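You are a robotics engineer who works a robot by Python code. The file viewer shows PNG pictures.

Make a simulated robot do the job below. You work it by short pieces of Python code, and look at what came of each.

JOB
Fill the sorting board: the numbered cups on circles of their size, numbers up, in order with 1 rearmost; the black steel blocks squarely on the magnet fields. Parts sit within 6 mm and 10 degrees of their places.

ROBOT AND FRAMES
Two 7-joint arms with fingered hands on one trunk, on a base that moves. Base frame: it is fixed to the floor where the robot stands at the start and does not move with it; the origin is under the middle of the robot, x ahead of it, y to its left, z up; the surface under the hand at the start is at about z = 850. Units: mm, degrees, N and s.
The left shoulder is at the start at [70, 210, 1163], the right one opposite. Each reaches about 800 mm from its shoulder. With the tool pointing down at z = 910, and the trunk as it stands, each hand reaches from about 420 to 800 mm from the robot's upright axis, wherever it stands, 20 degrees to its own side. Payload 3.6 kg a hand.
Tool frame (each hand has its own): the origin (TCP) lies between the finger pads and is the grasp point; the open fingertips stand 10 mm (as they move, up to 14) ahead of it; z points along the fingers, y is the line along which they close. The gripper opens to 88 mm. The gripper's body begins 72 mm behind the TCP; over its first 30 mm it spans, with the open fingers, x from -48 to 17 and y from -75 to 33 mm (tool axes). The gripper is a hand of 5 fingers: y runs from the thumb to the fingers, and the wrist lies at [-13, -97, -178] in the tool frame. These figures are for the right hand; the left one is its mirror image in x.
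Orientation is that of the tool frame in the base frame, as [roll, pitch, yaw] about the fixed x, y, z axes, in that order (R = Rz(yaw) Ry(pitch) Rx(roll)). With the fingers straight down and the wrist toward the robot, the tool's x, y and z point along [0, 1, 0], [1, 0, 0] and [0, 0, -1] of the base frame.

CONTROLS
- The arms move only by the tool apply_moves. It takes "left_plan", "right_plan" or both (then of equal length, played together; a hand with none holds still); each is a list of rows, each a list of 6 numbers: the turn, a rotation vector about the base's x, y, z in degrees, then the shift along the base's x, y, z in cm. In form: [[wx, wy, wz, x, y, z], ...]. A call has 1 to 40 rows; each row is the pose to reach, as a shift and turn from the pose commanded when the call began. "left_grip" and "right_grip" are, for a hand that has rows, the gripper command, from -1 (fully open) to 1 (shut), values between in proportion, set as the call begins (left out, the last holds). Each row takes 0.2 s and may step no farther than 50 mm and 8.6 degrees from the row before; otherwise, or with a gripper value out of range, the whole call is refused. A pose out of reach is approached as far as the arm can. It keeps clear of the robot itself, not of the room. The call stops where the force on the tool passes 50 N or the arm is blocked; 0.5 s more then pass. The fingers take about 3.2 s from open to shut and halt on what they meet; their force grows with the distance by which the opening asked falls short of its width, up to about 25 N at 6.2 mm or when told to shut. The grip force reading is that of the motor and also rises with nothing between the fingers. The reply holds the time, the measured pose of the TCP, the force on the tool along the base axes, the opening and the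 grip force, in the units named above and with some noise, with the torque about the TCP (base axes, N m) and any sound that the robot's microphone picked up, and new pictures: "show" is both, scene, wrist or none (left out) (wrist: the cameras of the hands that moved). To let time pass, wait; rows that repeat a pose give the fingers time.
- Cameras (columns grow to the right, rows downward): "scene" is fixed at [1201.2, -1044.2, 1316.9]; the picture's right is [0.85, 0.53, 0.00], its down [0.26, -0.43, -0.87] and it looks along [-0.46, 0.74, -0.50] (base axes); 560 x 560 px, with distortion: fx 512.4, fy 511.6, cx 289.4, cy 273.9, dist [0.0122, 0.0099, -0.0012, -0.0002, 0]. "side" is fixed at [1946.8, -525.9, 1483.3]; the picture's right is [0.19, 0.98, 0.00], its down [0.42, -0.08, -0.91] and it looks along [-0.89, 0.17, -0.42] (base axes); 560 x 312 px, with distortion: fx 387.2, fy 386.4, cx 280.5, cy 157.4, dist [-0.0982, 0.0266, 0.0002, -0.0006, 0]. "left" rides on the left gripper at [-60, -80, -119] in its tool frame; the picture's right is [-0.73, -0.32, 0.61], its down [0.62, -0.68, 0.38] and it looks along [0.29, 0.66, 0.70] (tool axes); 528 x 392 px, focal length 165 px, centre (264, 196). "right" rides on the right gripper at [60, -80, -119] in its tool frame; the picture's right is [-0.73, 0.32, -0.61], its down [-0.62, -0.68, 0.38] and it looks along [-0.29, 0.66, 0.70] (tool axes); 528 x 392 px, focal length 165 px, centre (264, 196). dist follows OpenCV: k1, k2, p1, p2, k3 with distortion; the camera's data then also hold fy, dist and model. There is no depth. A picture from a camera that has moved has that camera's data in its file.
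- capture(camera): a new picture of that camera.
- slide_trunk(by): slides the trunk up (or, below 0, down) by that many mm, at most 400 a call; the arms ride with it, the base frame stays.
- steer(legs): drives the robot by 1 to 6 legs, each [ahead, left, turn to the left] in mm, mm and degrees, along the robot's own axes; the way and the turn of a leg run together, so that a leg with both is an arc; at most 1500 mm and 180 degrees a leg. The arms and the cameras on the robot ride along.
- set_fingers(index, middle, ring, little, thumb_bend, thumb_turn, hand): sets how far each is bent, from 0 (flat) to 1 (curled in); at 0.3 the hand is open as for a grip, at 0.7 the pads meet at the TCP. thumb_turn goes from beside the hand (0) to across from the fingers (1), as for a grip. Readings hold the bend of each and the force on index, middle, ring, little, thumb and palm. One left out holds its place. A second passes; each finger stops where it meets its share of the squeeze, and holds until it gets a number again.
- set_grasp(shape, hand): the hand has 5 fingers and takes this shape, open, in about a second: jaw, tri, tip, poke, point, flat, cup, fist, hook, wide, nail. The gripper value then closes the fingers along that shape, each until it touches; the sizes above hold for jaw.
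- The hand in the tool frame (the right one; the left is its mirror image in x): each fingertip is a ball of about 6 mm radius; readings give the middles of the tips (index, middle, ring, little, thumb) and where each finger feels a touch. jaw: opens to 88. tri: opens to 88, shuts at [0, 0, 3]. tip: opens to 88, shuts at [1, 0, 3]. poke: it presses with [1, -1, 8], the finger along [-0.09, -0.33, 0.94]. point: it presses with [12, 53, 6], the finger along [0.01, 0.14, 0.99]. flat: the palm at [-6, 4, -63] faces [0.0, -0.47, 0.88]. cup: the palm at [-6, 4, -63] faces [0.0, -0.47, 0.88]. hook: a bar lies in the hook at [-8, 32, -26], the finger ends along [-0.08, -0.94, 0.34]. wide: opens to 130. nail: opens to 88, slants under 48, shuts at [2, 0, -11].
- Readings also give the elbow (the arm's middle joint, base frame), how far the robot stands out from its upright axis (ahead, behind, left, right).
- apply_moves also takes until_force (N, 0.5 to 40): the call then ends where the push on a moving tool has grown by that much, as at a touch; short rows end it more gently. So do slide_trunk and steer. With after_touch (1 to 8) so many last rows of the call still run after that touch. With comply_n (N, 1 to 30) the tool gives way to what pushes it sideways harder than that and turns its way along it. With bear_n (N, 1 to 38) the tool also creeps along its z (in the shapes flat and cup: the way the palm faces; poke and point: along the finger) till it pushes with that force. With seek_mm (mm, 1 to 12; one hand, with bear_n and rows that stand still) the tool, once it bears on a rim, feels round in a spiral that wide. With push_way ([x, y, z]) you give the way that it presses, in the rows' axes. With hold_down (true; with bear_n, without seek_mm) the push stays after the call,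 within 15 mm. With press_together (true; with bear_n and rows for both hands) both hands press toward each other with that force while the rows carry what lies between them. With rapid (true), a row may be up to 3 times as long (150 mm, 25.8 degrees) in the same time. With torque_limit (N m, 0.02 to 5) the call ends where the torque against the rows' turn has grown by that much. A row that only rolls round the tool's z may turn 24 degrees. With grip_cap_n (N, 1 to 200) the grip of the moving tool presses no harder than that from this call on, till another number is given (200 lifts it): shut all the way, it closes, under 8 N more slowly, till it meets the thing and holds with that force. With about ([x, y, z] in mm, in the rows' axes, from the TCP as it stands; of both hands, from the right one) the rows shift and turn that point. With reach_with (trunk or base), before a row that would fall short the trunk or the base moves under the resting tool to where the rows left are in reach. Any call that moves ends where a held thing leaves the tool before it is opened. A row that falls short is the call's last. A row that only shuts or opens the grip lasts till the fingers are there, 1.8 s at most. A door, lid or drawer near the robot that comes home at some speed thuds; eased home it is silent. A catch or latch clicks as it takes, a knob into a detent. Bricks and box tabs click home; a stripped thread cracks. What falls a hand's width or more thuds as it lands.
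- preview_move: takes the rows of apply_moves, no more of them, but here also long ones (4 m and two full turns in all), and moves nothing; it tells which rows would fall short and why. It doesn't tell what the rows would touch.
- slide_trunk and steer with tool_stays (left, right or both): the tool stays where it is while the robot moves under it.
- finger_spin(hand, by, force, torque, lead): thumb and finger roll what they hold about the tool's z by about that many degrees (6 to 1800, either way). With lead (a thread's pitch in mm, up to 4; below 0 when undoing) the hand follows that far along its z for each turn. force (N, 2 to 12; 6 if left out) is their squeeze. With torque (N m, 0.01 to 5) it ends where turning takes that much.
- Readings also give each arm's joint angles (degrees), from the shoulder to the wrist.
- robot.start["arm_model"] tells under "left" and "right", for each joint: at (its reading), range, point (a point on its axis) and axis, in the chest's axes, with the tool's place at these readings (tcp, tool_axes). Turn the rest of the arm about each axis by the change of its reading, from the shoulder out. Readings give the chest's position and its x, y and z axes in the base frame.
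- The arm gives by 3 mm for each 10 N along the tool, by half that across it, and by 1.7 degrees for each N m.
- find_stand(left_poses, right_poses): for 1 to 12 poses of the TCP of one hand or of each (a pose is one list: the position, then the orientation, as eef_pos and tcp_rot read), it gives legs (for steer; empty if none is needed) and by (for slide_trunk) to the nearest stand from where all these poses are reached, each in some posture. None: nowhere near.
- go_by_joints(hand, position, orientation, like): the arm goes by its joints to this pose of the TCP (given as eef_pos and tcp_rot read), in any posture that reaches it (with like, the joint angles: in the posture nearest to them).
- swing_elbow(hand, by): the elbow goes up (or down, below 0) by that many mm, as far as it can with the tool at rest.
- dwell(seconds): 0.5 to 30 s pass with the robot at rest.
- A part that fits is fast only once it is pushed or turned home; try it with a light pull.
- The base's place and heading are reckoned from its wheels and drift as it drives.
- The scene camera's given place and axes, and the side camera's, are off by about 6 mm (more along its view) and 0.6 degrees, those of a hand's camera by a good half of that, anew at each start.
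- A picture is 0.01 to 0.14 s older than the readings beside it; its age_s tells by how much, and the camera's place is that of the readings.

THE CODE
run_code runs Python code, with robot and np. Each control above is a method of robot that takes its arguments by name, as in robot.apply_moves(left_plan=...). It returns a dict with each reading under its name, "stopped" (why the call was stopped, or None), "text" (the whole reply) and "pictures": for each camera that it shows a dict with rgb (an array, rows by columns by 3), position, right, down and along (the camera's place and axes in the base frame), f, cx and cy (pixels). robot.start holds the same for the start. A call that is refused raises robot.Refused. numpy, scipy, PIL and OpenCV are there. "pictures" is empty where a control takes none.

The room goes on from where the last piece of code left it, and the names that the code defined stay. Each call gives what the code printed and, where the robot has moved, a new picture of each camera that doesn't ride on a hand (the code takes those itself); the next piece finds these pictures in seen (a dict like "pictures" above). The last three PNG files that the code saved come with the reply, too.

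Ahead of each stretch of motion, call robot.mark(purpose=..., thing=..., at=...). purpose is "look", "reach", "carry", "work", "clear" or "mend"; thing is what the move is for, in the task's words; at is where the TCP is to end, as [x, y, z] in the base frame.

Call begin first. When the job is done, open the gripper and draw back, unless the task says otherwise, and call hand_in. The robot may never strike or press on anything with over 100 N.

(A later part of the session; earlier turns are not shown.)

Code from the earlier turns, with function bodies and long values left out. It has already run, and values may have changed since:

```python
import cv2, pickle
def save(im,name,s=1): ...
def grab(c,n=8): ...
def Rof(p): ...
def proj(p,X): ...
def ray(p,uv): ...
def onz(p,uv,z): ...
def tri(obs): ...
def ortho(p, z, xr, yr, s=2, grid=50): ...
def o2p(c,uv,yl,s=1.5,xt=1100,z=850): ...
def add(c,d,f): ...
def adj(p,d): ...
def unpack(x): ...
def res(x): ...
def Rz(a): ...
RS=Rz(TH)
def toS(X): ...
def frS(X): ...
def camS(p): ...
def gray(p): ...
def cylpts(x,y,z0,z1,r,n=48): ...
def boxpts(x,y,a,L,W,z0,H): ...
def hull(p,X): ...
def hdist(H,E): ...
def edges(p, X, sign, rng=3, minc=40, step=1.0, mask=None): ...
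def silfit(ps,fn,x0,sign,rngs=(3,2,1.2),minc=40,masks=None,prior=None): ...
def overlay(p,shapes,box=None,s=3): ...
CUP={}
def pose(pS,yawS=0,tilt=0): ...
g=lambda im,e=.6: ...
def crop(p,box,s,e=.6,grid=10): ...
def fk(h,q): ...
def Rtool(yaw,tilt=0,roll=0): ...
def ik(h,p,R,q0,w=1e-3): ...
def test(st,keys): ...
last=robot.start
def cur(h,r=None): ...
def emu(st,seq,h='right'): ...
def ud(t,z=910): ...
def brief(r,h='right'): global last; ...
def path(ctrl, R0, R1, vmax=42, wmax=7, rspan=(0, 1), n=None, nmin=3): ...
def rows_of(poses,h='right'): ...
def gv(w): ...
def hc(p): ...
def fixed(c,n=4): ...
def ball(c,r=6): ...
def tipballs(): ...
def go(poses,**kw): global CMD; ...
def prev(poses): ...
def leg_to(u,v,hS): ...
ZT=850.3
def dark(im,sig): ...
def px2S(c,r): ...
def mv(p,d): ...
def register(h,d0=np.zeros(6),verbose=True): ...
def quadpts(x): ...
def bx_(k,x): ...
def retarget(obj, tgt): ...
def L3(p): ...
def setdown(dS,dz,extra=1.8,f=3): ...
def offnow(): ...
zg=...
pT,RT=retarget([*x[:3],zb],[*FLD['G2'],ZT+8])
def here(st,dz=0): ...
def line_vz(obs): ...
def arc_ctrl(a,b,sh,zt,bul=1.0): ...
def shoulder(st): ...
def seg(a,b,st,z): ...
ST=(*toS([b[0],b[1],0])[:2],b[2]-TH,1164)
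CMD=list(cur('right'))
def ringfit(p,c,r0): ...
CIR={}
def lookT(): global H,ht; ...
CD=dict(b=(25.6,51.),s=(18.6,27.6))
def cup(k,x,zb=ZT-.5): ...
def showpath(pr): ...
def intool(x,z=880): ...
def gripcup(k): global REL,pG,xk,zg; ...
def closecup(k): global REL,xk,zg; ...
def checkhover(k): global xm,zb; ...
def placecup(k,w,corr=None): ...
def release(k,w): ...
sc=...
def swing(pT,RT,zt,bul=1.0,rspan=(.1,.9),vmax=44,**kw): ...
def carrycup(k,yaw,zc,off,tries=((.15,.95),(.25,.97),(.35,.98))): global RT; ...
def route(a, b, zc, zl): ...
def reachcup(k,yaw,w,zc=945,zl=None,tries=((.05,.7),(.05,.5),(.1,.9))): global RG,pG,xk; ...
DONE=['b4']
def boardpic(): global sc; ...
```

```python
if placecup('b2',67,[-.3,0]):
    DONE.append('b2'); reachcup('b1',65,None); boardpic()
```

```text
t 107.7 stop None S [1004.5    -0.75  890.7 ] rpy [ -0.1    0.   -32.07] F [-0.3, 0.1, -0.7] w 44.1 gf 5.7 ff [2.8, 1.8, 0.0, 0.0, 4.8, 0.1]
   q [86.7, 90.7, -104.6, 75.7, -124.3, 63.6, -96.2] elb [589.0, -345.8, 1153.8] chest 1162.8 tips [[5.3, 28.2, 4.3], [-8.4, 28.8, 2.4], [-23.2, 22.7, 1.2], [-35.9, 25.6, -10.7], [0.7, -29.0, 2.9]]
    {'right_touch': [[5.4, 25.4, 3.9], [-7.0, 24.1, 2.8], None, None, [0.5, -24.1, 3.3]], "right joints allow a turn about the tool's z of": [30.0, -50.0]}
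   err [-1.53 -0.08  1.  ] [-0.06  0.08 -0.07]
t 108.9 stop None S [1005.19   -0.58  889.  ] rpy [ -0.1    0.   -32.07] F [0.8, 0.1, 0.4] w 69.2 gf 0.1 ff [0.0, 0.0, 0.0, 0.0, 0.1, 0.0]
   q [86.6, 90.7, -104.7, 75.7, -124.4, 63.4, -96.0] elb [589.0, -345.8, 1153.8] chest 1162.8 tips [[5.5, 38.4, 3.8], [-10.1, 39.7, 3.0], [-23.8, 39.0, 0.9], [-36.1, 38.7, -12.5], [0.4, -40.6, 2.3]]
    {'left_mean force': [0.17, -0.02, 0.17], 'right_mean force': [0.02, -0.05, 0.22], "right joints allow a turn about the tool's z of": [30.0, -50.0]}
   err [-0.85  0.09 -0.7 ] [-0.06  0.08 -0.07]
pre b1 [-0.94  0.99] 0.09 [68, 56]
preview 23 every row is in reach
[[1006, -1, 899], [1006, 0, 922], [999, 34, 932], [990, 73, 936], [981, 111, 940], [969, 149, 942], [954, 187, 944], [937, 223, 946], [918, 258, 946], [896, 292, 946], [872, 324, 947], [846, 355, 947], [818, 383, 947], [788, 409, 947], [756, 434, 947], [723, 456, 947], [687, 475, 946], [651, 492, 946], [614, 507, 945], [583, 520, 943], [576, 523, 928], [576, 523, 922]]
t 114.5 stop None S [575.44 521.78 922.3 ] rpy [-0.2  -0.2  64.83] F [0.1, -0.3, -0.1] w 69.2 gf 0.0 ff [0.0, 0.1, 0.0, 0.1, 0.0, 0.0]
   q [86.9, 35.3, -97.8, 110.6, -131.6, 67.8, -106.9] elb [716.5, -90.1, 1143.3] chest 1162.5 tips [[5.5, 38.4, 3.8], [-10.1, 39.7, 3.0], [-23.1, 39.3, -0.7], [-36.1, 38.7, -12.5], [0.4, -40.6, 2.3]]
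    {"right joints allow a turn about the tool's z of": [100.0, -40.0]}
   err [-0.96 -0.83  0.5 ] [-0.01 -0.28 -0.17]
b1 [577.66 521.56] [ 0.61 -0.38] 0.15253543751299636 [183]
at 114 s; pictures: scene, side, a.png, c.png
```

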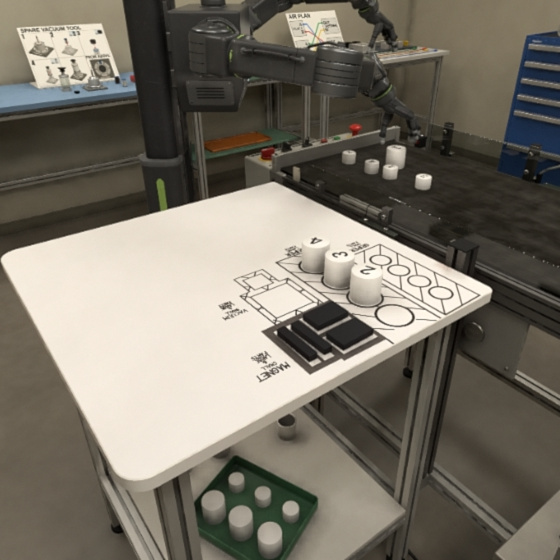

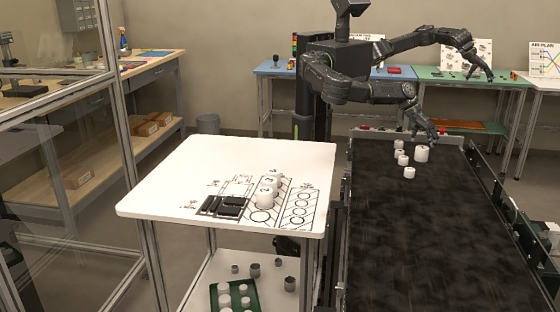

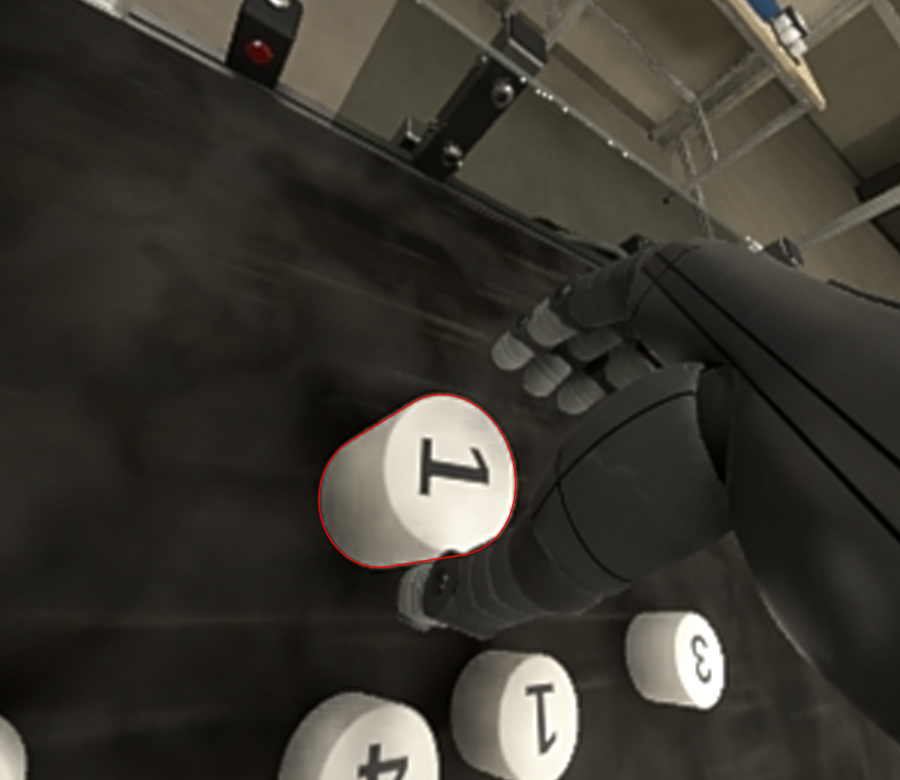

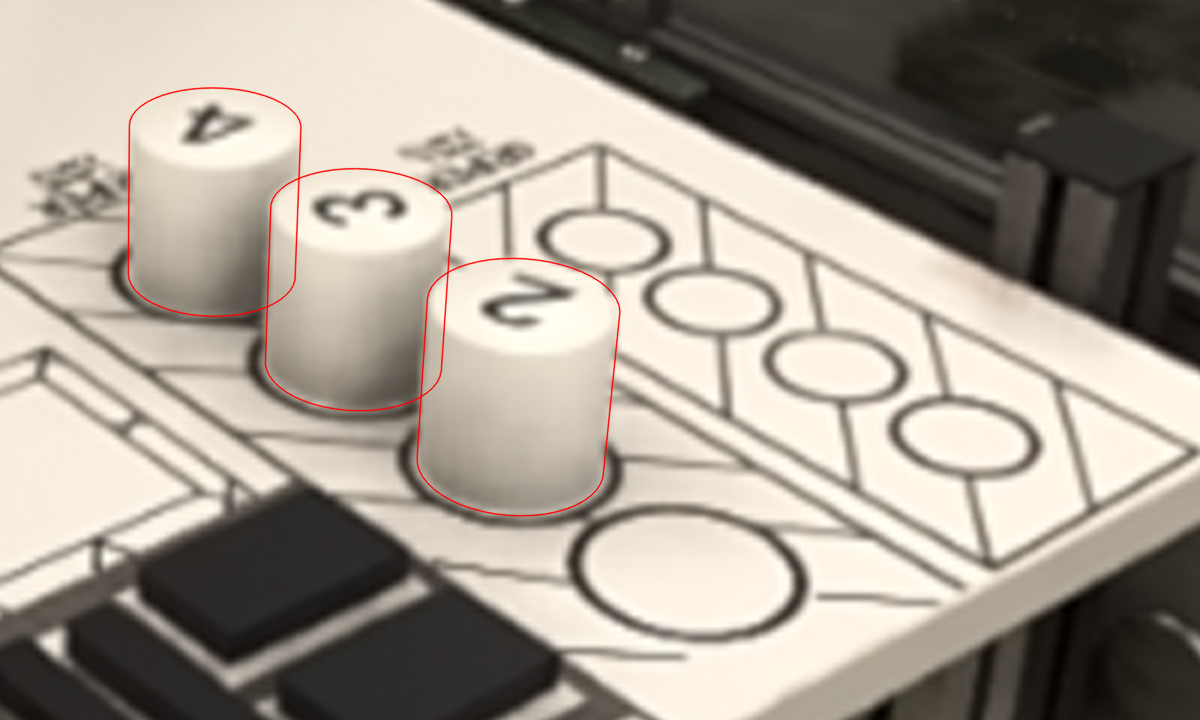

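```python
import os
if gripcup('b1'):
    os.remove('b.png'); carrycup('b1',-32,968,(-.5,1.0))
```

```text
t 115.6 stop None S [576.8  521.89 889.8 ] rpy [-0.1  -0.1  64.83] F [0.1, 0.3, 0.0] w 69.2 gf 0.1 ff [0.0, 0.0, 0.0, 0.0, 0.0, 0.0]
   q [84.3, 34.5, -100.7, 109.2, -135.9, 65.1, -104.5] elb [715.8, -88.0, 1130.0] chest 1162.8 tips [[5.5, 38.4, 3.8], [-10.1, 39.7, 3.0], [-23.1, 39.3, -0.7], [-36.1, 38.7, -12.5], [0.4, -40.6, 2.3]]
    {"right joints allow a turn about the tool's z of": [100.0, -40.0]}
   err [ 0.59 -0.34  0.  ] [-0.   -0.14 -0.17]
in tool [-1.65  1.85  9.81] 0.16919226348016725 [161]
t 117.3 stop None S [576.86 522.02 889.7 ] rpy [-0.2  -0.2  64.83] F [-0.3, 0.3, 1.0] w 43.9 gf 4.5 ff [3.4, 2.6, 0.0, 0.1, 5.8, 0.0]
   q [84.3, 34.5, -100.7, 109.2, -135.9, 65.1, -104.5] elb [715.8, -88.0, 1130.0] chest 1162.8 tips [[4.8, 28.1, 2.4], [-9.7, 26.9, 2.4], [-23.7, 20.7, -0.2], [-36.1, 23.1, -10.3], [1.6, -30.0, 3.2]]
    {'left_mean force': [-0.15, -0.13, 0.1], 'right_mean force': [-0.22, -0.19, -0.12], 'right_touch': [[4.1, 23.3, 2.7], [-8.3, 23.0, 3.2], None, None, [1.3, -26.4, 3.6]], "right joints allow a turn about the tool's z of": [100.0, -40.0]}
   err [ 0.64 -0.21 -0.1 ] [-0.01 -0.28 -0.17]
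held [-1.18  0.31  9.71] 0.22359207691478228 [143]
preview 24 every row is in reach
[[576, 522, 899], [576, 522, 921], [579, 521, 956], [612, 504, 967], [647, 486, 969], [681, 468, 969], [715, 447, 970], [747, 425, 970], [779, 402, 970], [810, 378, 970], [839, 352, 970], [867, 324, 970], [894, 296, 970], [919, 266, 969], [944, 235, 969], [966, 203, 967], [988, 170, 963], [1007, 137, 958], [1025, 103, 950], [1041, 68, 941], [1057, 34, 930], [1070, 6, 920], [1073, 0, 903], [1073, 0, 897]]
guard gap 28.408877551224123
t 123.6 stop None S [1071.42    1.61  896.  ] rpy [ -0.2   -0.2  -32.27] F [-0.9, 0.0, -0.1] w 43.7 gf 5.3 ff [2.7, 2.1, 0.0, 0.0, 4.6, 0.1]
   q [82.2, 76.6, -100.9, 47.1, -114.2, 56.7, -111.2] elb [642.0, -297.7, 1142.7] chest 1163.3 tips [[5.4, 27.9, 4.3], [-9.4, 27.1, 2.6], [-23.7, 20.7, -0.2], [-36.1, 23.1, -10.3], [1.6, -30.0, 3.2]]
    {'right_touch': [[5.5, 22.6, 4.1], [-7.6, 22.6, 3.1], None, None, [0.1, -25.7, 2.7]], "right joints allow a turn about the tool's z of": [20.0, -40.0]}
   err [-1.13  1.39 -0.7 ] [-0.28  0.04 -0.27]
reg n 263 d [ 1.56 -0.67 -2.56  0.19 -0.4   0.44] res 0.14
off [0.05 1.32 1.2 ] cup [1071.13    1.64] err [-0.57  1.59] gap 6.2999999999999545
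at 124 s; pictures: scene, side, a.png, c.png
```

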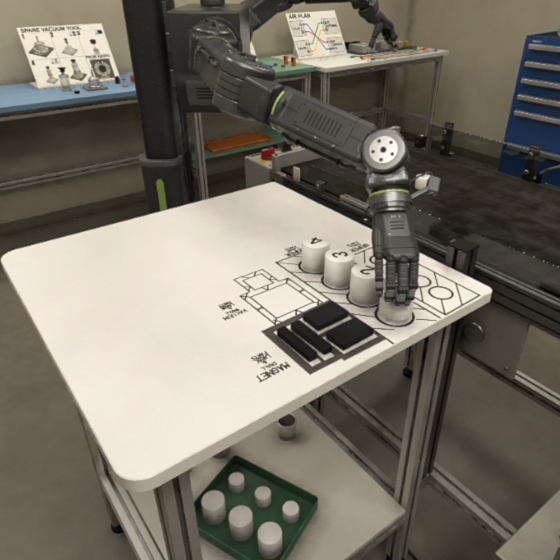

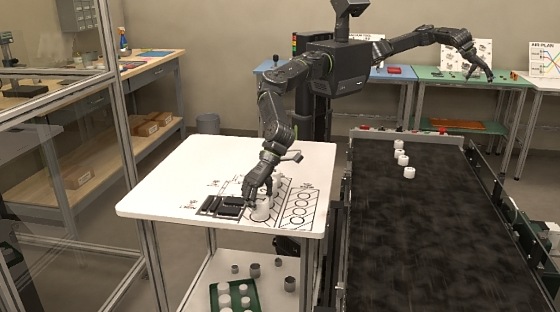

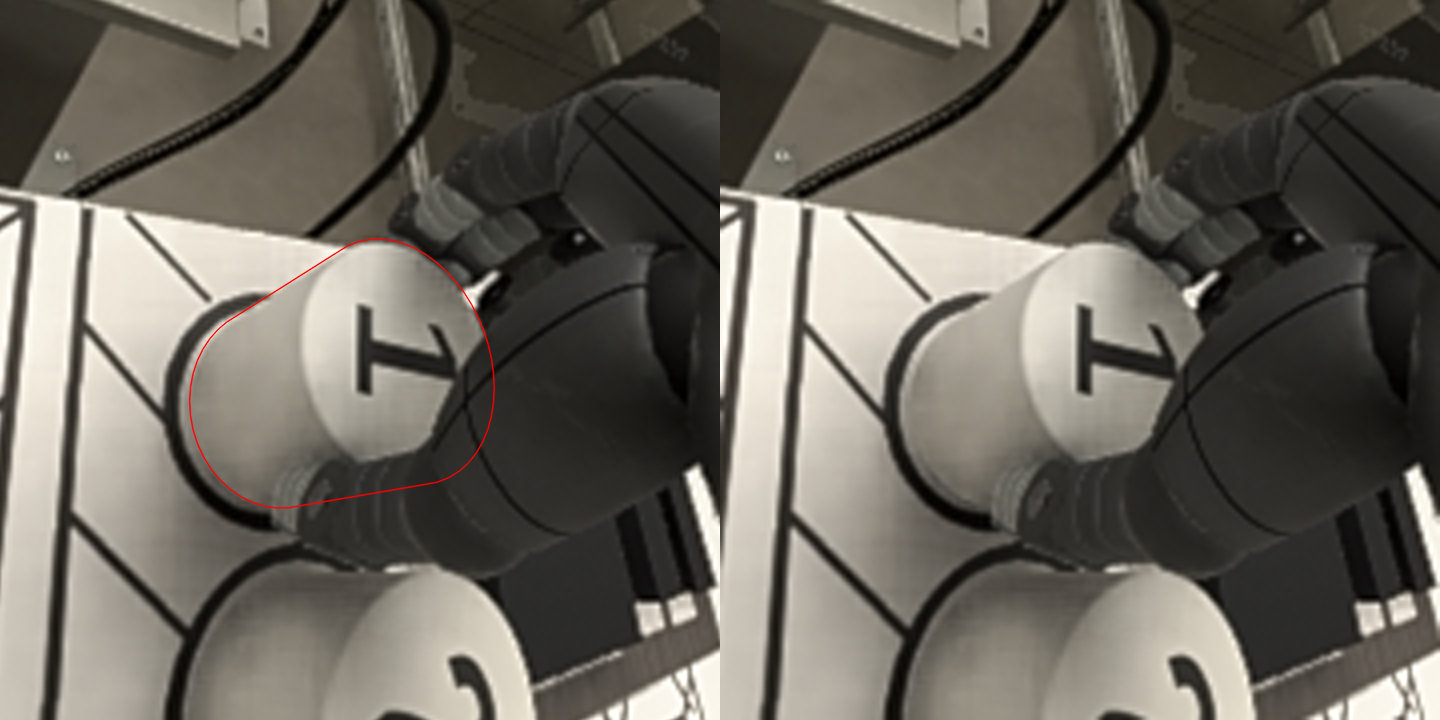

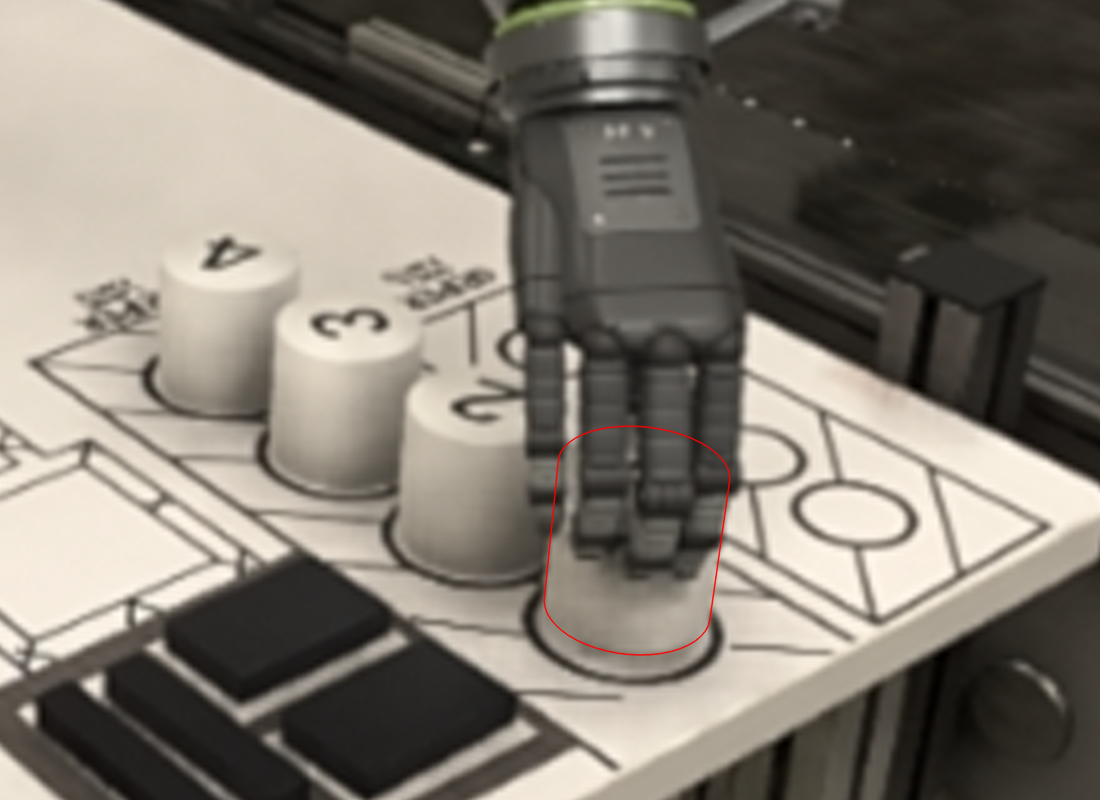

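```python
if placecup('b1',67,[.8,-1.8]):
    DONE.append('b1'); reachcup('s4',103,None,zc=940,tries=((.05,.95),(.1,.98))); boardpic()
```

```text
t 125.1 stop None S [1071.17    0.1   888.9 ] rpy [ -0.2   -0.2  -32.27] F [-0.5, 0.2, 0.5] w 43.9 gf 5.9 ff [2.5, 1.8, 0.0, 0.1, 3.9, 0.0]
   q [80.9, 76.0, -101.1, 45.9, -113.3, 55.5, -111.2] elb [645.7, -292.0, 1143.0] chest 1163.3 tips [[4.7, 27.1, 3.9], [-9.4, 27.1, 2.6], [-23.7, 20.7, -0.2], [-36.1, 23.1, -10.3], [0.8, -31.3, 2.5]]
    {'right_touch': [[4.0, 22.6, 3.3], [-8.6, 23.4, 3.2], None, None, [1.4, -26.8, 3.3]], "right joints allow a turn about the tool's z of": [20.0, -40.0]}
   err [-1.63  0.99 -0.  ] [-0.28  0.04 -0.27]
t 126.3 stop None S [1071.96   -1.09  890.  ] rpy [ -0.1   -0.2  -32.07] F [0.1, -0.6, 0.1] w 66.9 gf 0.0 ff [0.1, 0.1, 0.0, 0.0, 0.0, 0.2]
   q [80.9, 76.2, -101.1, 46.3, -113.5, 55.5, -111.0] elb [643.5, -293.9, 1139.9] chest 1163.3 tips [[4.4, 39.3, 3.0], [-9.4, 38.9, 3.6], [-23.3, 38.3, 0.3], [-35.9, 40.7, -12.5], [-0.2, -40.0, 3.4]]
    {'left_mean force': [-0.12, 0.33, 0.13], 'right_mean force': [0.17, 0.11, -0.04], "right joints allow a turn about the tool's z of": [20.0, -40.0]}
   err [-0.83 -0.2   1.1 ] [-0.22 -0.04 -0.07]
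pre s4 [-1.79  1.04] 0.27 [11, 24]
preview 23 every row is in reach
[[1073, -1, 898], [1072, 0, 921], [1058, 31, 930], [1041, 67, 933], [1023, 103, 936], [1004, 137, 938], [982, 171, 939], [958, 203, 940], [932, 234, 941], [905, 263, 941], [876, 290, 942], [845, 316, 942], [813, 339, 942], [779, 361, 942], [744, 380, 942], [708, 396, 942], [671, 410, 941], [632, 422, 941], [594, 432, 939], [569, 439, 925], [569, 439, 905], [569, 439, 898]]
t 132.0 stop None S [567.96 436.38 898.1 ] rpy [ -0.    -0.3  102.83] F [-0.1, -0.3, -0.1] w 67.4 gf 0.0 ff [0.0, 0.0, 0.0, 0.0, 0.0, 0.1]
   q [85.5, 54.2, -101.7, 121.1, -116.0, 43.4, -154.2] elb [699.2, -192.8, 1140.9] chest 1162.0 tips [[4.4, 39.3, 3.0], [-9.4, 38.9, 3.6], [-23.3, 38.3, 0.3], [-35.9, 40.7, -12.5], [-0.2, -40.0, 3.4]]
    {"right joints allow a turn about the tool's z of": [180.0, -10.0]}
   err [-1.53 -2.22 -0.3 ] [ 0.3  -0.05 -0.17]
s4 [569.5  439.87] [-0.76  0.92] 0.0899212345682878 [122]
at 132 s; pictures: scene, side, a.png, c.png
```

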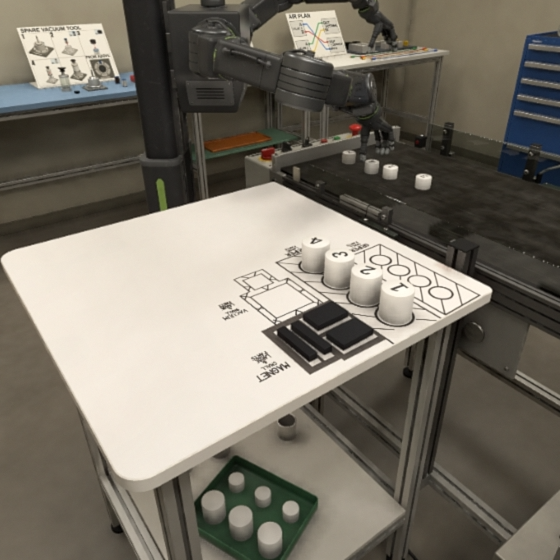

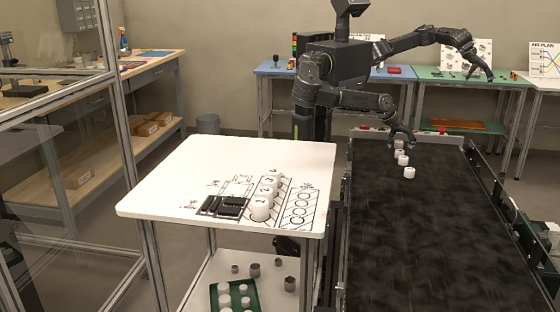

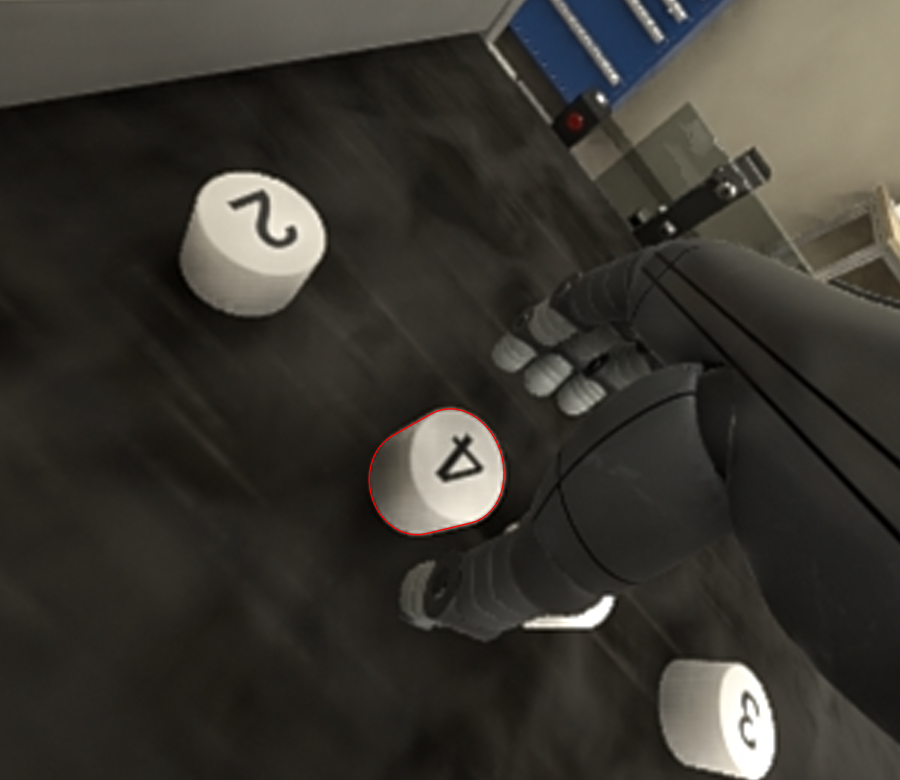

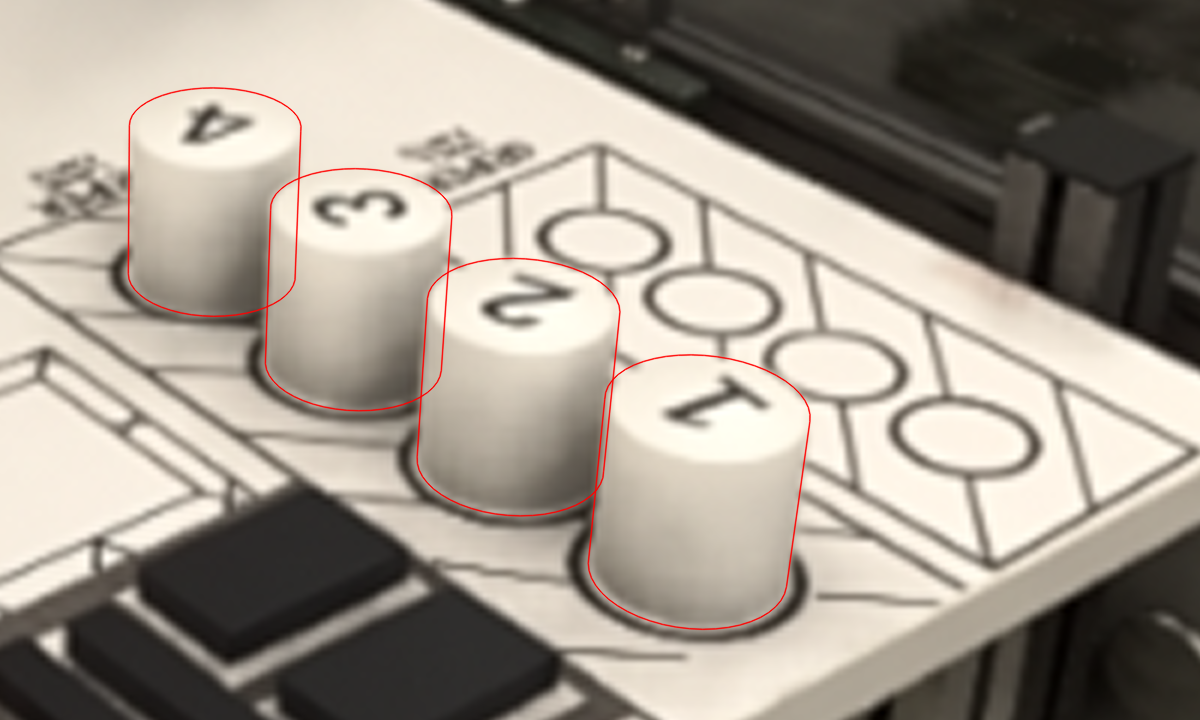

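```python
def gripcup(k,w=None):
    global pG,xk,zg,REL
    top=ZT-.5+CD[k[0]][1]; pG=frS([xk[0],xk[1],top-10])+RG@[1.6,0,0]
    go(path([CMD[0],pG+[0,0,20],pG],CMD[1],RG,n=4),**({} if w is None else dict(right_grip=gv(w)))); lookT()
    xk,e,n=silfit([ht],lambda x:cup(k,x),xk,1); rel=intool(xk); print('in tool',rel,e,n)
    if abs(rel[0]+1.6)>2.3 or abs(rel[1])>4: print('NOT CLOSED'); return False
    return closecup(k)
def carrycup(k,yaw,zc,off,tries=((.15,.88),(.25,.92),(.35,.95))):
    global RT
    c=CIR['S'+k[1]]; RT=RS@Rtool(yaw)
    pT=frS([c[0]-off[0],c[1]-off[1],zg+7])-RT@[REL[0],REL[1],0]
    ct=route(toS(CMD[0]),toS(pT),zc,zg+58)
    for rs in tries:
        pr=path([frS(q) for q in ct],CMD[1],RT,vmax=40,wmax=7.5,rspan=rs)
        if prev(pr): break
    else: showpath(pr); return False
    showpath(pr)
    gap=min(toS(p)[2]-zg+ZT for p,R in pr if 180<toS(p)[1]<300)-901; print('guard gap',gap)
    if gap<15: return False
    robot.mark(purpose='carry',thing='small cup '+k[1]+' to its circle',at=L3(pT-[0,0,7]))
    go(pr); checkhover(k); return True
if gripcup('s4',54):
    carrycup('s4',20,946,(0,.8))
```

```text
t 133.4 stop None S [567.44 438.21 868.1 ] rpy [ -0.    -0.3  102.83] F [-0.3, 0.7, -0.2] w 54.1 gf 0.1 ff [0.0, 0.0, 0.0, 0.1, 0.0, 0.1]
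   q [81.5, 52.7, -102.6, 119.0, -121.1, 41.0, -152.6] elb [703.3, -186.7, 1125.3] chest 1162.0 tips [[4.8, 31.9, 2.3], [-9.0, 33.8, 2.8], [-22.7, 32.9, 0.4], [-36.2, 35.1, -10.2], [0.3, -33.2, 2.9]]
    {"right joints allow a turn about the tool's z of": [330.0, -10.0]}
   err [-0.5 -1.3  0.7] [ 0.3  -0.05 -0.17]
in tool [ -3.78   0.69 -11.9 ] 0.13659867876816928 [112]
t 134.9 stop None S [567.87 437.95 867.8 ] rpy [ -0.    -0.3  102.83] F [-0.6, 0.9, -0.5] w 29.7 gf 5.6 ff [4.5, 3.6, 0.0, 0.0, 7.6, 0.0]
   q [81.4, 52.8, -102.7, 118.9, -121.1, 40.9, -152.7] elb [702.2, -183.6, 1123.6] chest 1162.0 tips [[5.0, 19.5, 3.0], [-10.2, 21.0, 3.6], [-23.3, 13.6, -0.4], [-36.1, 15.5, -10.6], [-0.1, -21.8, 2.5]]
    {'left_mean force': [0.09, 0.09, 0.28], 'right_mean force': [-0.23, -0.1, 0.05], 'right_touch': [[2.9, 17.2, 3.0], [-7.9, 18.1, 3.4], None, None, [0.3, -17.5, 2.5]], "right joints allow a turn about the tool's z of": [330.0, -10.0]}
   err [-0.07 -1.56  0.4 ] [ 0.3  -0.05 -0.17]
held [ -3.37   0.6  -12.2 ] 0.11154719258193055 [76]
preview 19 every row is in reach
[[568, 440, 877], [568, 440, 899], [570, 439, 934], [606, 431, 945], [644, 422, 947], [681, 410, 948], [717, 394, 948], [751, 374, 948], [782, 351, 948], [811, 324, 948], [837, 295, 948], [860, 263, 947], [880, 229, 947], [898, 194, 945], [915, 159, 941], [926, 124, 929], [929, 113, 901], [929, 113, 881], [929, 113, 875]]
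guard gap 26.760650899320808
t 139.3 stop None S [929.85 111.66 874.2 ] rpy [ 0.1  -0.1  19.73] F [-0.1, -1.3, 0.1] w 27.9 gf 0.8 ff [1.2, 1.5, 0.0, 0.0, 2.2, 0.0]
   q [86.0, 97.5, -106.4, 97.2, -121.9, 41.0, -129.4] elb [553.4, -366.0, 1154.8] chest 1162.2 tips [[4.9, 20.7, 4.5], [-9.7, 21.6, 3.9], [-23.3, 13.6, -0.4], [-35.7, 14.9, -10.6], [-0.4, -25.2, 3.0]]
    {'right_touch': [[2.5, 15.7, 4.5], [-6.7, 16.7, 3.6], None, None, [0.0, -20.3, 2.5]], "right joints allow a turn about the tool's z of": [60.0, -20.0]}
   err [ 0.66 -1.02 -0.6 ] [ 0.1  -0.1  -0.27]
reg n 184 d [ 2.33  2.46 -3.58  0.27 -0.13  0.33] res 0.24
off [-0.74  0.95  0.83] cup [930.84 109.7 ] err [-0.07 -0.82] gap 6.400000000000091
at 139 s; pictures: scene, side, b.png, a.png, c.png
```

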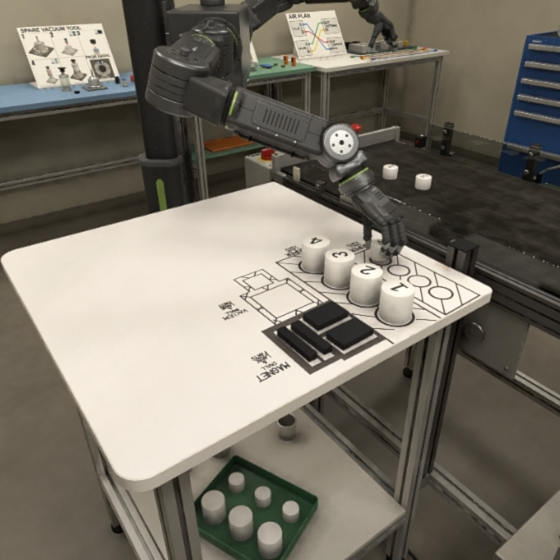

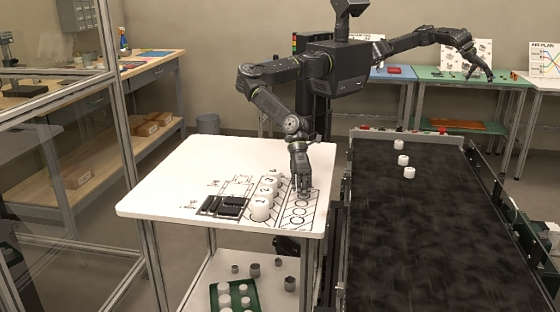

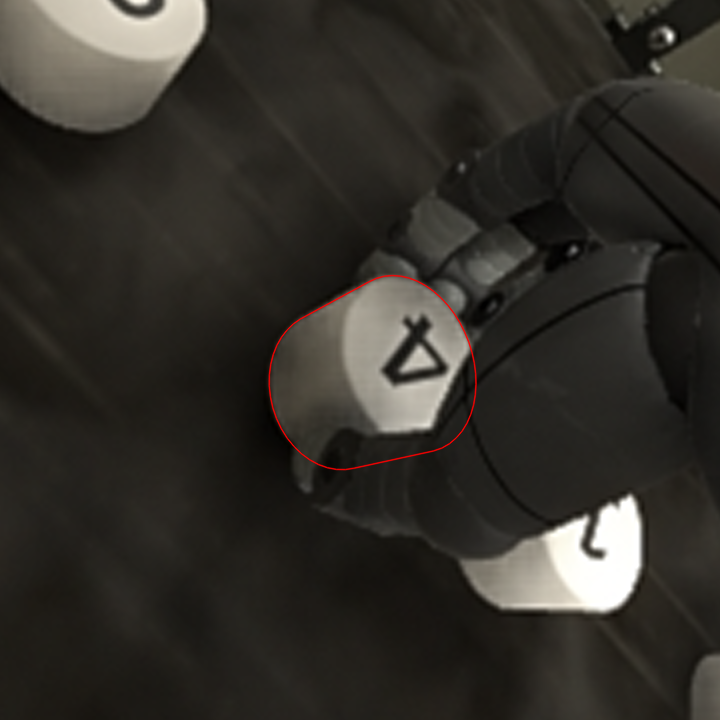

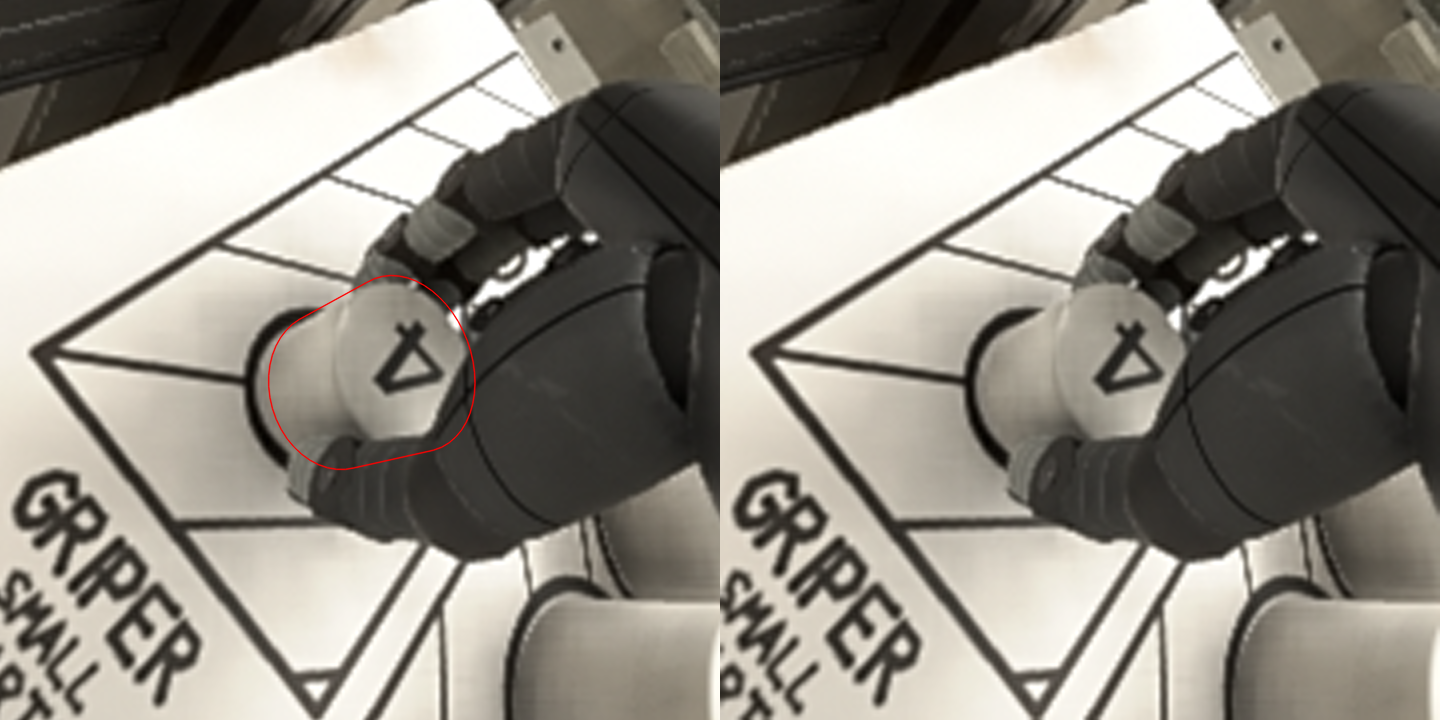

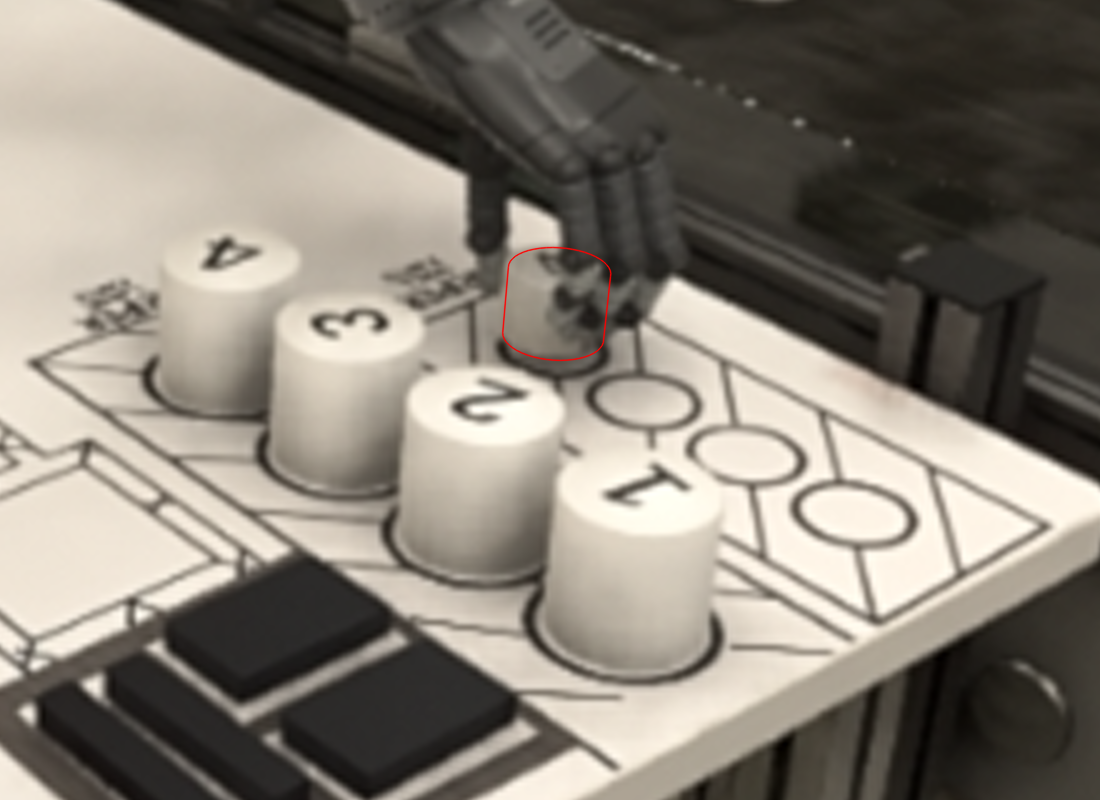

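```python
def creep(k):
    # shift of the numeral between the grip picture (ht) and now (H), in tool axes
    pg,Rg=ht['tcp']; top=ZT-.5+CD[k[0]][1]; c=proj(ht,[xk[0],xk[1],top]); u,v=int(round(c[0]))-2,int(round(c[1]))-1; w=8
    a=ht['rgb'].astype(np.float32).mean(2); b=H['rgb'].astype(np.float32).mean(2)
    m=cv2.matchTemplate(b[v-w-6:v+w+7,u-w-6:u+w+7],a[v-w:v+w+1,u-w:u+w+1],cv2.TM_CCOEFF_NORMED); m=cv2.resize(m,None,fx=10,fy=10,interpolation=cv2.INTER_CUBIC)
    i,j=np.unravel_index(m.argmax(),m.shape); d=(np.array([j,i])+.5)/10-.5-6
    dS=onz(ht,[c+d],top-.4)[0]-onz(ht,[c],top)[0]; dT=Rg.T@frS(dS); out=toS(cur('right')[1]@dT)[:2]; print('creep',d,round(float(m.max()),2),dT,out); return out
xm[:2]+=creep('s4')
if placecup('s4',52):
    DONE.append('s4'); reachcup('s3',50,None,zc=940,zl=925); boardpic()
```

```text
creep [-1.55  1.75] 0.98 [ 0.6  -2.09  0.39] [-2.17 -0.14]
t 140.8 stop None S [932.6  111.79 865.9 ] rpy [ 0.1  -0.2  19.73] F [0.0, 0.2, 1.0] w 29.6 gf 7.9 ff [2.7, 2.7, 0.0, 0.0, 5.1, 0.1]
   q [85.2, 96.5, -107.2, 96.1, -122.6, 39.5, -128.4] elb [562.2, -365.0, 1157.5] chest 1162.2 tips [[5.0, 18.8, 2.9], [-10.0, 19.6, 3.4], [-23.3, 13.6, -0.4], [-35.7, 14.9, -10.6], [0.5, -23.5, 1.4]]
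    {'right_touch': [[3.0, 16.5, 3.3], [-8.5, 16.6, 3.0], None, None, [0.2, -19.4, 2.1]], "right joints allow a turn about the tool's z of": [60.0, -20.0]}
   err [ 0.84 -1.34 -1.1 ] [ 0.09 -0.2  -0.27]
t 143.0 stop None S [932.4  111.49 866.1 ] rpy [ 0.1  -0.1  19.73] F [0.4, -0.2, -0.7] w 52.9 gf 0.0 ff [0.0, 0.0, 0.1, 0.0, 0.0, 0.1]
   q [85.1, 96.5, -107.2, 96.1, -122.6, 39.5, -128.3] elb [562.2, -365.0, 1157.5] chest 1162.2 tips [[5.0, 32.5, 4.6], [-9.4, 32.6, 4.4], [-23.0, 32.5, -0.3], [-35.9, 34.2, -11.5], [-0.3, -33.3, 3.3]]
    {'left_mean force': [-0.17, -0.17, -0.02], 'right_mean force': [-0.23, -0.07, 0.35], "right joints allow a turn about the tool's z of": [60.0, -20.0]}
   err [ 0.64 -1.64 -0.9 ] [ 0.1  -0.1  -0.27]
pre s3 [-0.4   0.77] 0.1 [57, 40]
preview 16 every row is in reach
[[932, 113, 877], [932, 113, 900], [930, 130, 929], [923, 170, 938], [912, 210, 941], [899, 249, 941], [883, 287, 942], [862, 323, 942], [839, 357, 942], [812, 389, 942], [782, 418, 941], [750, 444, 939], [729, 462, 926], [729, 462, 905], [729, 462, 898]]
t 146.9 stop None S [727.98 462.34 898.1 ] rpy [-0.1  -0.3  49.63] F [-0.3, 0.3, -0.1] w 52.9 gf 0.0 ff [0.1, 0.0, 0.1, 0.0, 0.0, 0.0]
   q [86.7, 51.6, -101.1, 104.2, -131.2, 59.7, -110.3] elb [705.7, -180.0, 1146.2] chest 1162.0 tips [[5.0, 32.5, 4.6], [-9.4, 32.6, 4.4], [-23.0, 32.5, -0.3], [-35.9, 34.2, -11.5], [-0.3, -33.3, 3.3]]
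    {"right joints allow a turn about the tool's z of": [90.0, -30.0]}
   err [-1.35  0.75 -0.3 ] [ 0.05 -0.31 -0.37]
s3 [730.11 459.84] [ 0.35 -0.73] 0.12250372478048954 [134]
at 147 s; pictures: scene, side, a.png, c.png
```

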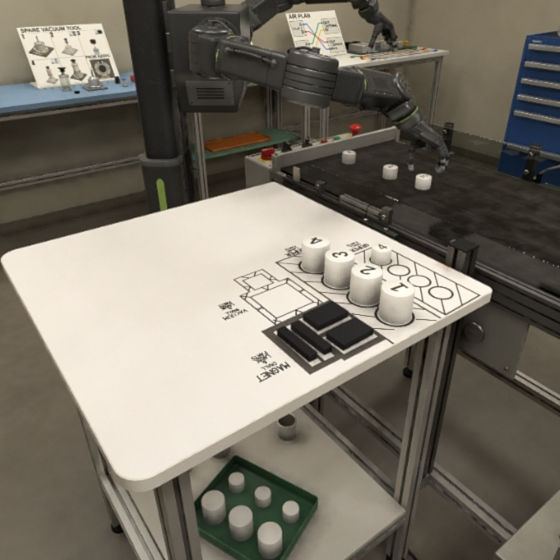

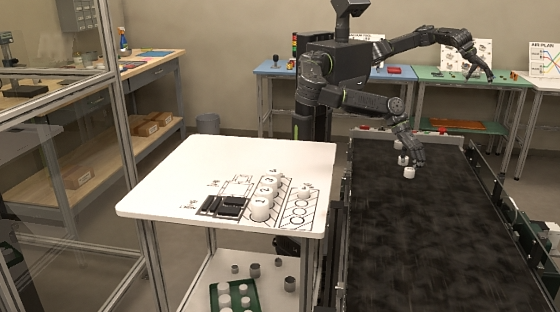

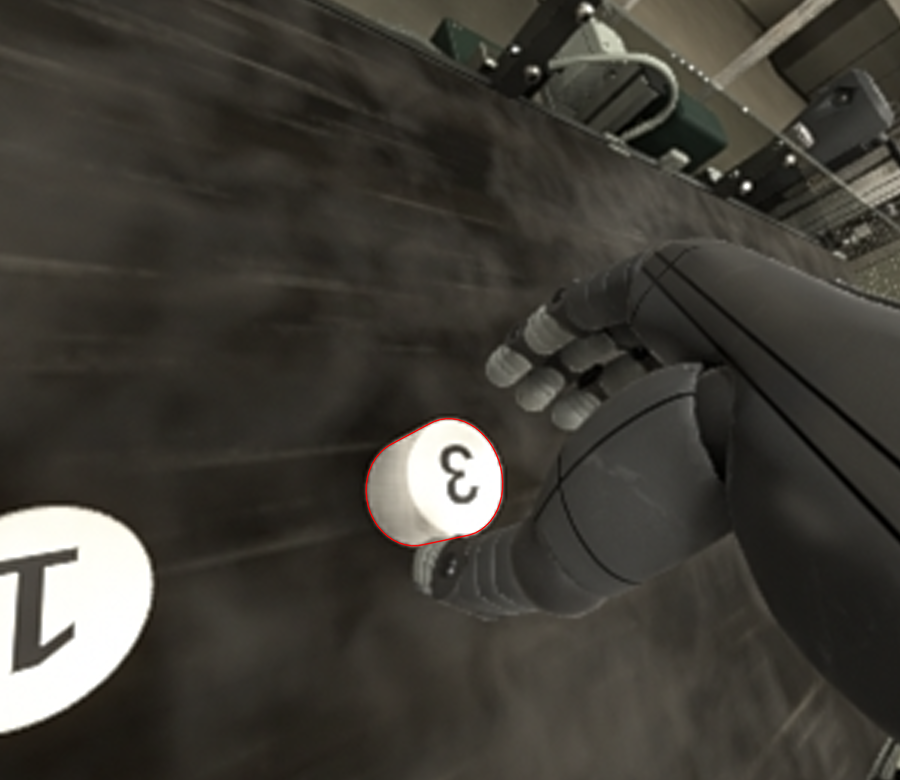

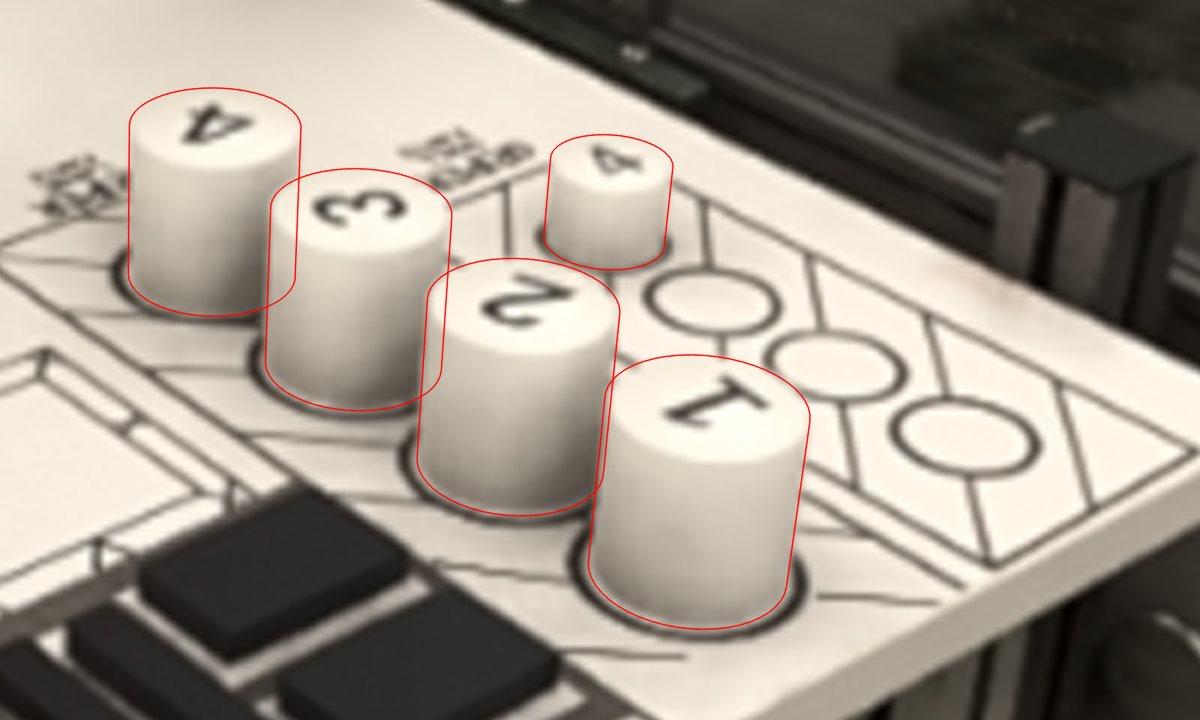

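```python
def closecup(k):
    global xk,zg,REL
    go([tuple(CMD)],right_grip=gv(2*CD[k[0]][0]-10),grip_cap_n=12); zg=cur('right')[0][2]; lookT()
    xk,e,n=silfit([ht],lambda x:cup(k,x),xk,1); REL=intool(xk); print('held',REL,e,n)
    f=last['right_finger forces']; return f[4]>2 and f[0]>.4 and f[1]>.4
if gripcup('s3'):
    if carrycup('s3',-42,944,(-1.5,1.2)): xm[:2]+=creep('s3'); print(xm[:2]-CIR['S3'][:2])
```

```text
t 148.2 stop None S [727.52 460.54 867.9 ] rpy [-0.1  -0.3  49.53] F [0.1, -0.5, -1.6] w 52.9 gf 0.0 ff [0.0, 0.0, 0.0, 0.1, 0.1, 0.0]
   q [83.0, 50.9, -102.0, 102.7, -135.3, 57.1, -108.0] elb [707.8, -174.8, 1129.3] chest 1162.0 tips [[5.0, 32.5, 4.6], [-9.4, 32.6, 4.4], [-23.0, 32.5, -0.3], [-35.9, 34.2, -11.5], [-0.3, -33.3, 3.3]]
    {"right joints allow a turn about the tool's z of": [100.0, -30.0]}
   err [-1.36 -0.33  0.5 ] [ 0.05 -0.31 -0.47]
in tool [ -1.81   1.92 -12.09] 0.1291282714074477 [133]
t 149.6 stop None S [727.48 460.63 867.8 ] rpy [-0.1  -0.3  49.63] F [-0.6, 0.1, 0.3] w 28.5 gf 9.9 ff [6.3, 4.2, 0.1, 0.0, 10.6, 0.1]
   q [83.0, 50.9, -102.0, 102.7, -135.3, 57.1, -108.0] elb [707.8, -174.8, 1129.3] chest 1162.0 tips [[4.8, 18.9, 4.8], [-7.9, 21.3, 3.2], [-22.4, 14.1, -0.5], [-35.9, 15.5, -9.8], [0.4, -22.6, 2.2]]
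    {'left_mean force': [0.14, -0.09, 0.02], 'right_mean force': [0.14, -0.13, 0.21], 'right_touch': [[3.7, 17.2, 3.5], [-8.9, 16.6, 3.0], None, None, [-1.1, -18.5, 1.7]], "right joints allow a turn about the tool's z of": [100.0, -30.0]}
   err [-1.4  -0.24  0.4 ] [ 0.05 -0.31 -0.37]
held [ -2.72   1.08 -12.19] 0.13173660426961264 [97]
preview 20 every row is in reach
[[729, 461, 875], [729, 461, 893], [729, 461, 922], [746, 448, 941], [771, 428, 945], [796, 408, 945], [820, 386, 946], [843, 363, 946], [864, 339, 946], [884, 314, 946], [902, 287, 946], [919, 259, 945], [934, 231, 945], [947, 202, 944], [960, 172, 942], [971, 142, 936], [979, 115, 922], [980, 111, 896], [980, 111, 880], [980, 111, 875]]
guard gap 25.73271268331473
t 155.2 stop None S [979.34 110.47 872.6 ] rpy [ -0.3    0.   -42.27] F [-0.2, -0.6, 0.3] w 26.8 gf 2.8 ff [3.4, 3.0, 0.0, 0.0, 6.0, 0.0]
   q [102.5, 74.2, -127.9, 77.0, -118.9, 73.5, -71.8] elb [651.5, -289.3, 1167.7] chest 1162.9 tips [[4.8, 18.6, 4.3], [-8.6, 19.8, 4.1], [-22.5, 12.8, 0.3], [-36.0, 14.0, -10.0], [0.6, -22.4, 3.0]]
    {'right_touch': [[3.7, 16.1, 3.3], [-7.3, 15.7, 3.8], None, None, [-0.8, -19.3, 2.7]], "right joints allow a turn about the tool's z of": [30.0, -70.0]}
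   err [-0.93 -0.59 -2.2 ] [-0.13  0.27 -0.27]
reg n 302 d [ 0.92 -1.99 -2.56  0.31 -0.18  0.24] res 0.14
off [-1.02  2.61  1.58] cup [977.2  110.25] err [-0.55  0.73] gap 4.800000000000182
creep [-0.15  1.35] 0.93 [-0.55 -0.9   0.4 ] [-1.03  0.19]
[-1.58  0.93]
at 155 s; pictures: scene, side, a.png, c.png
```

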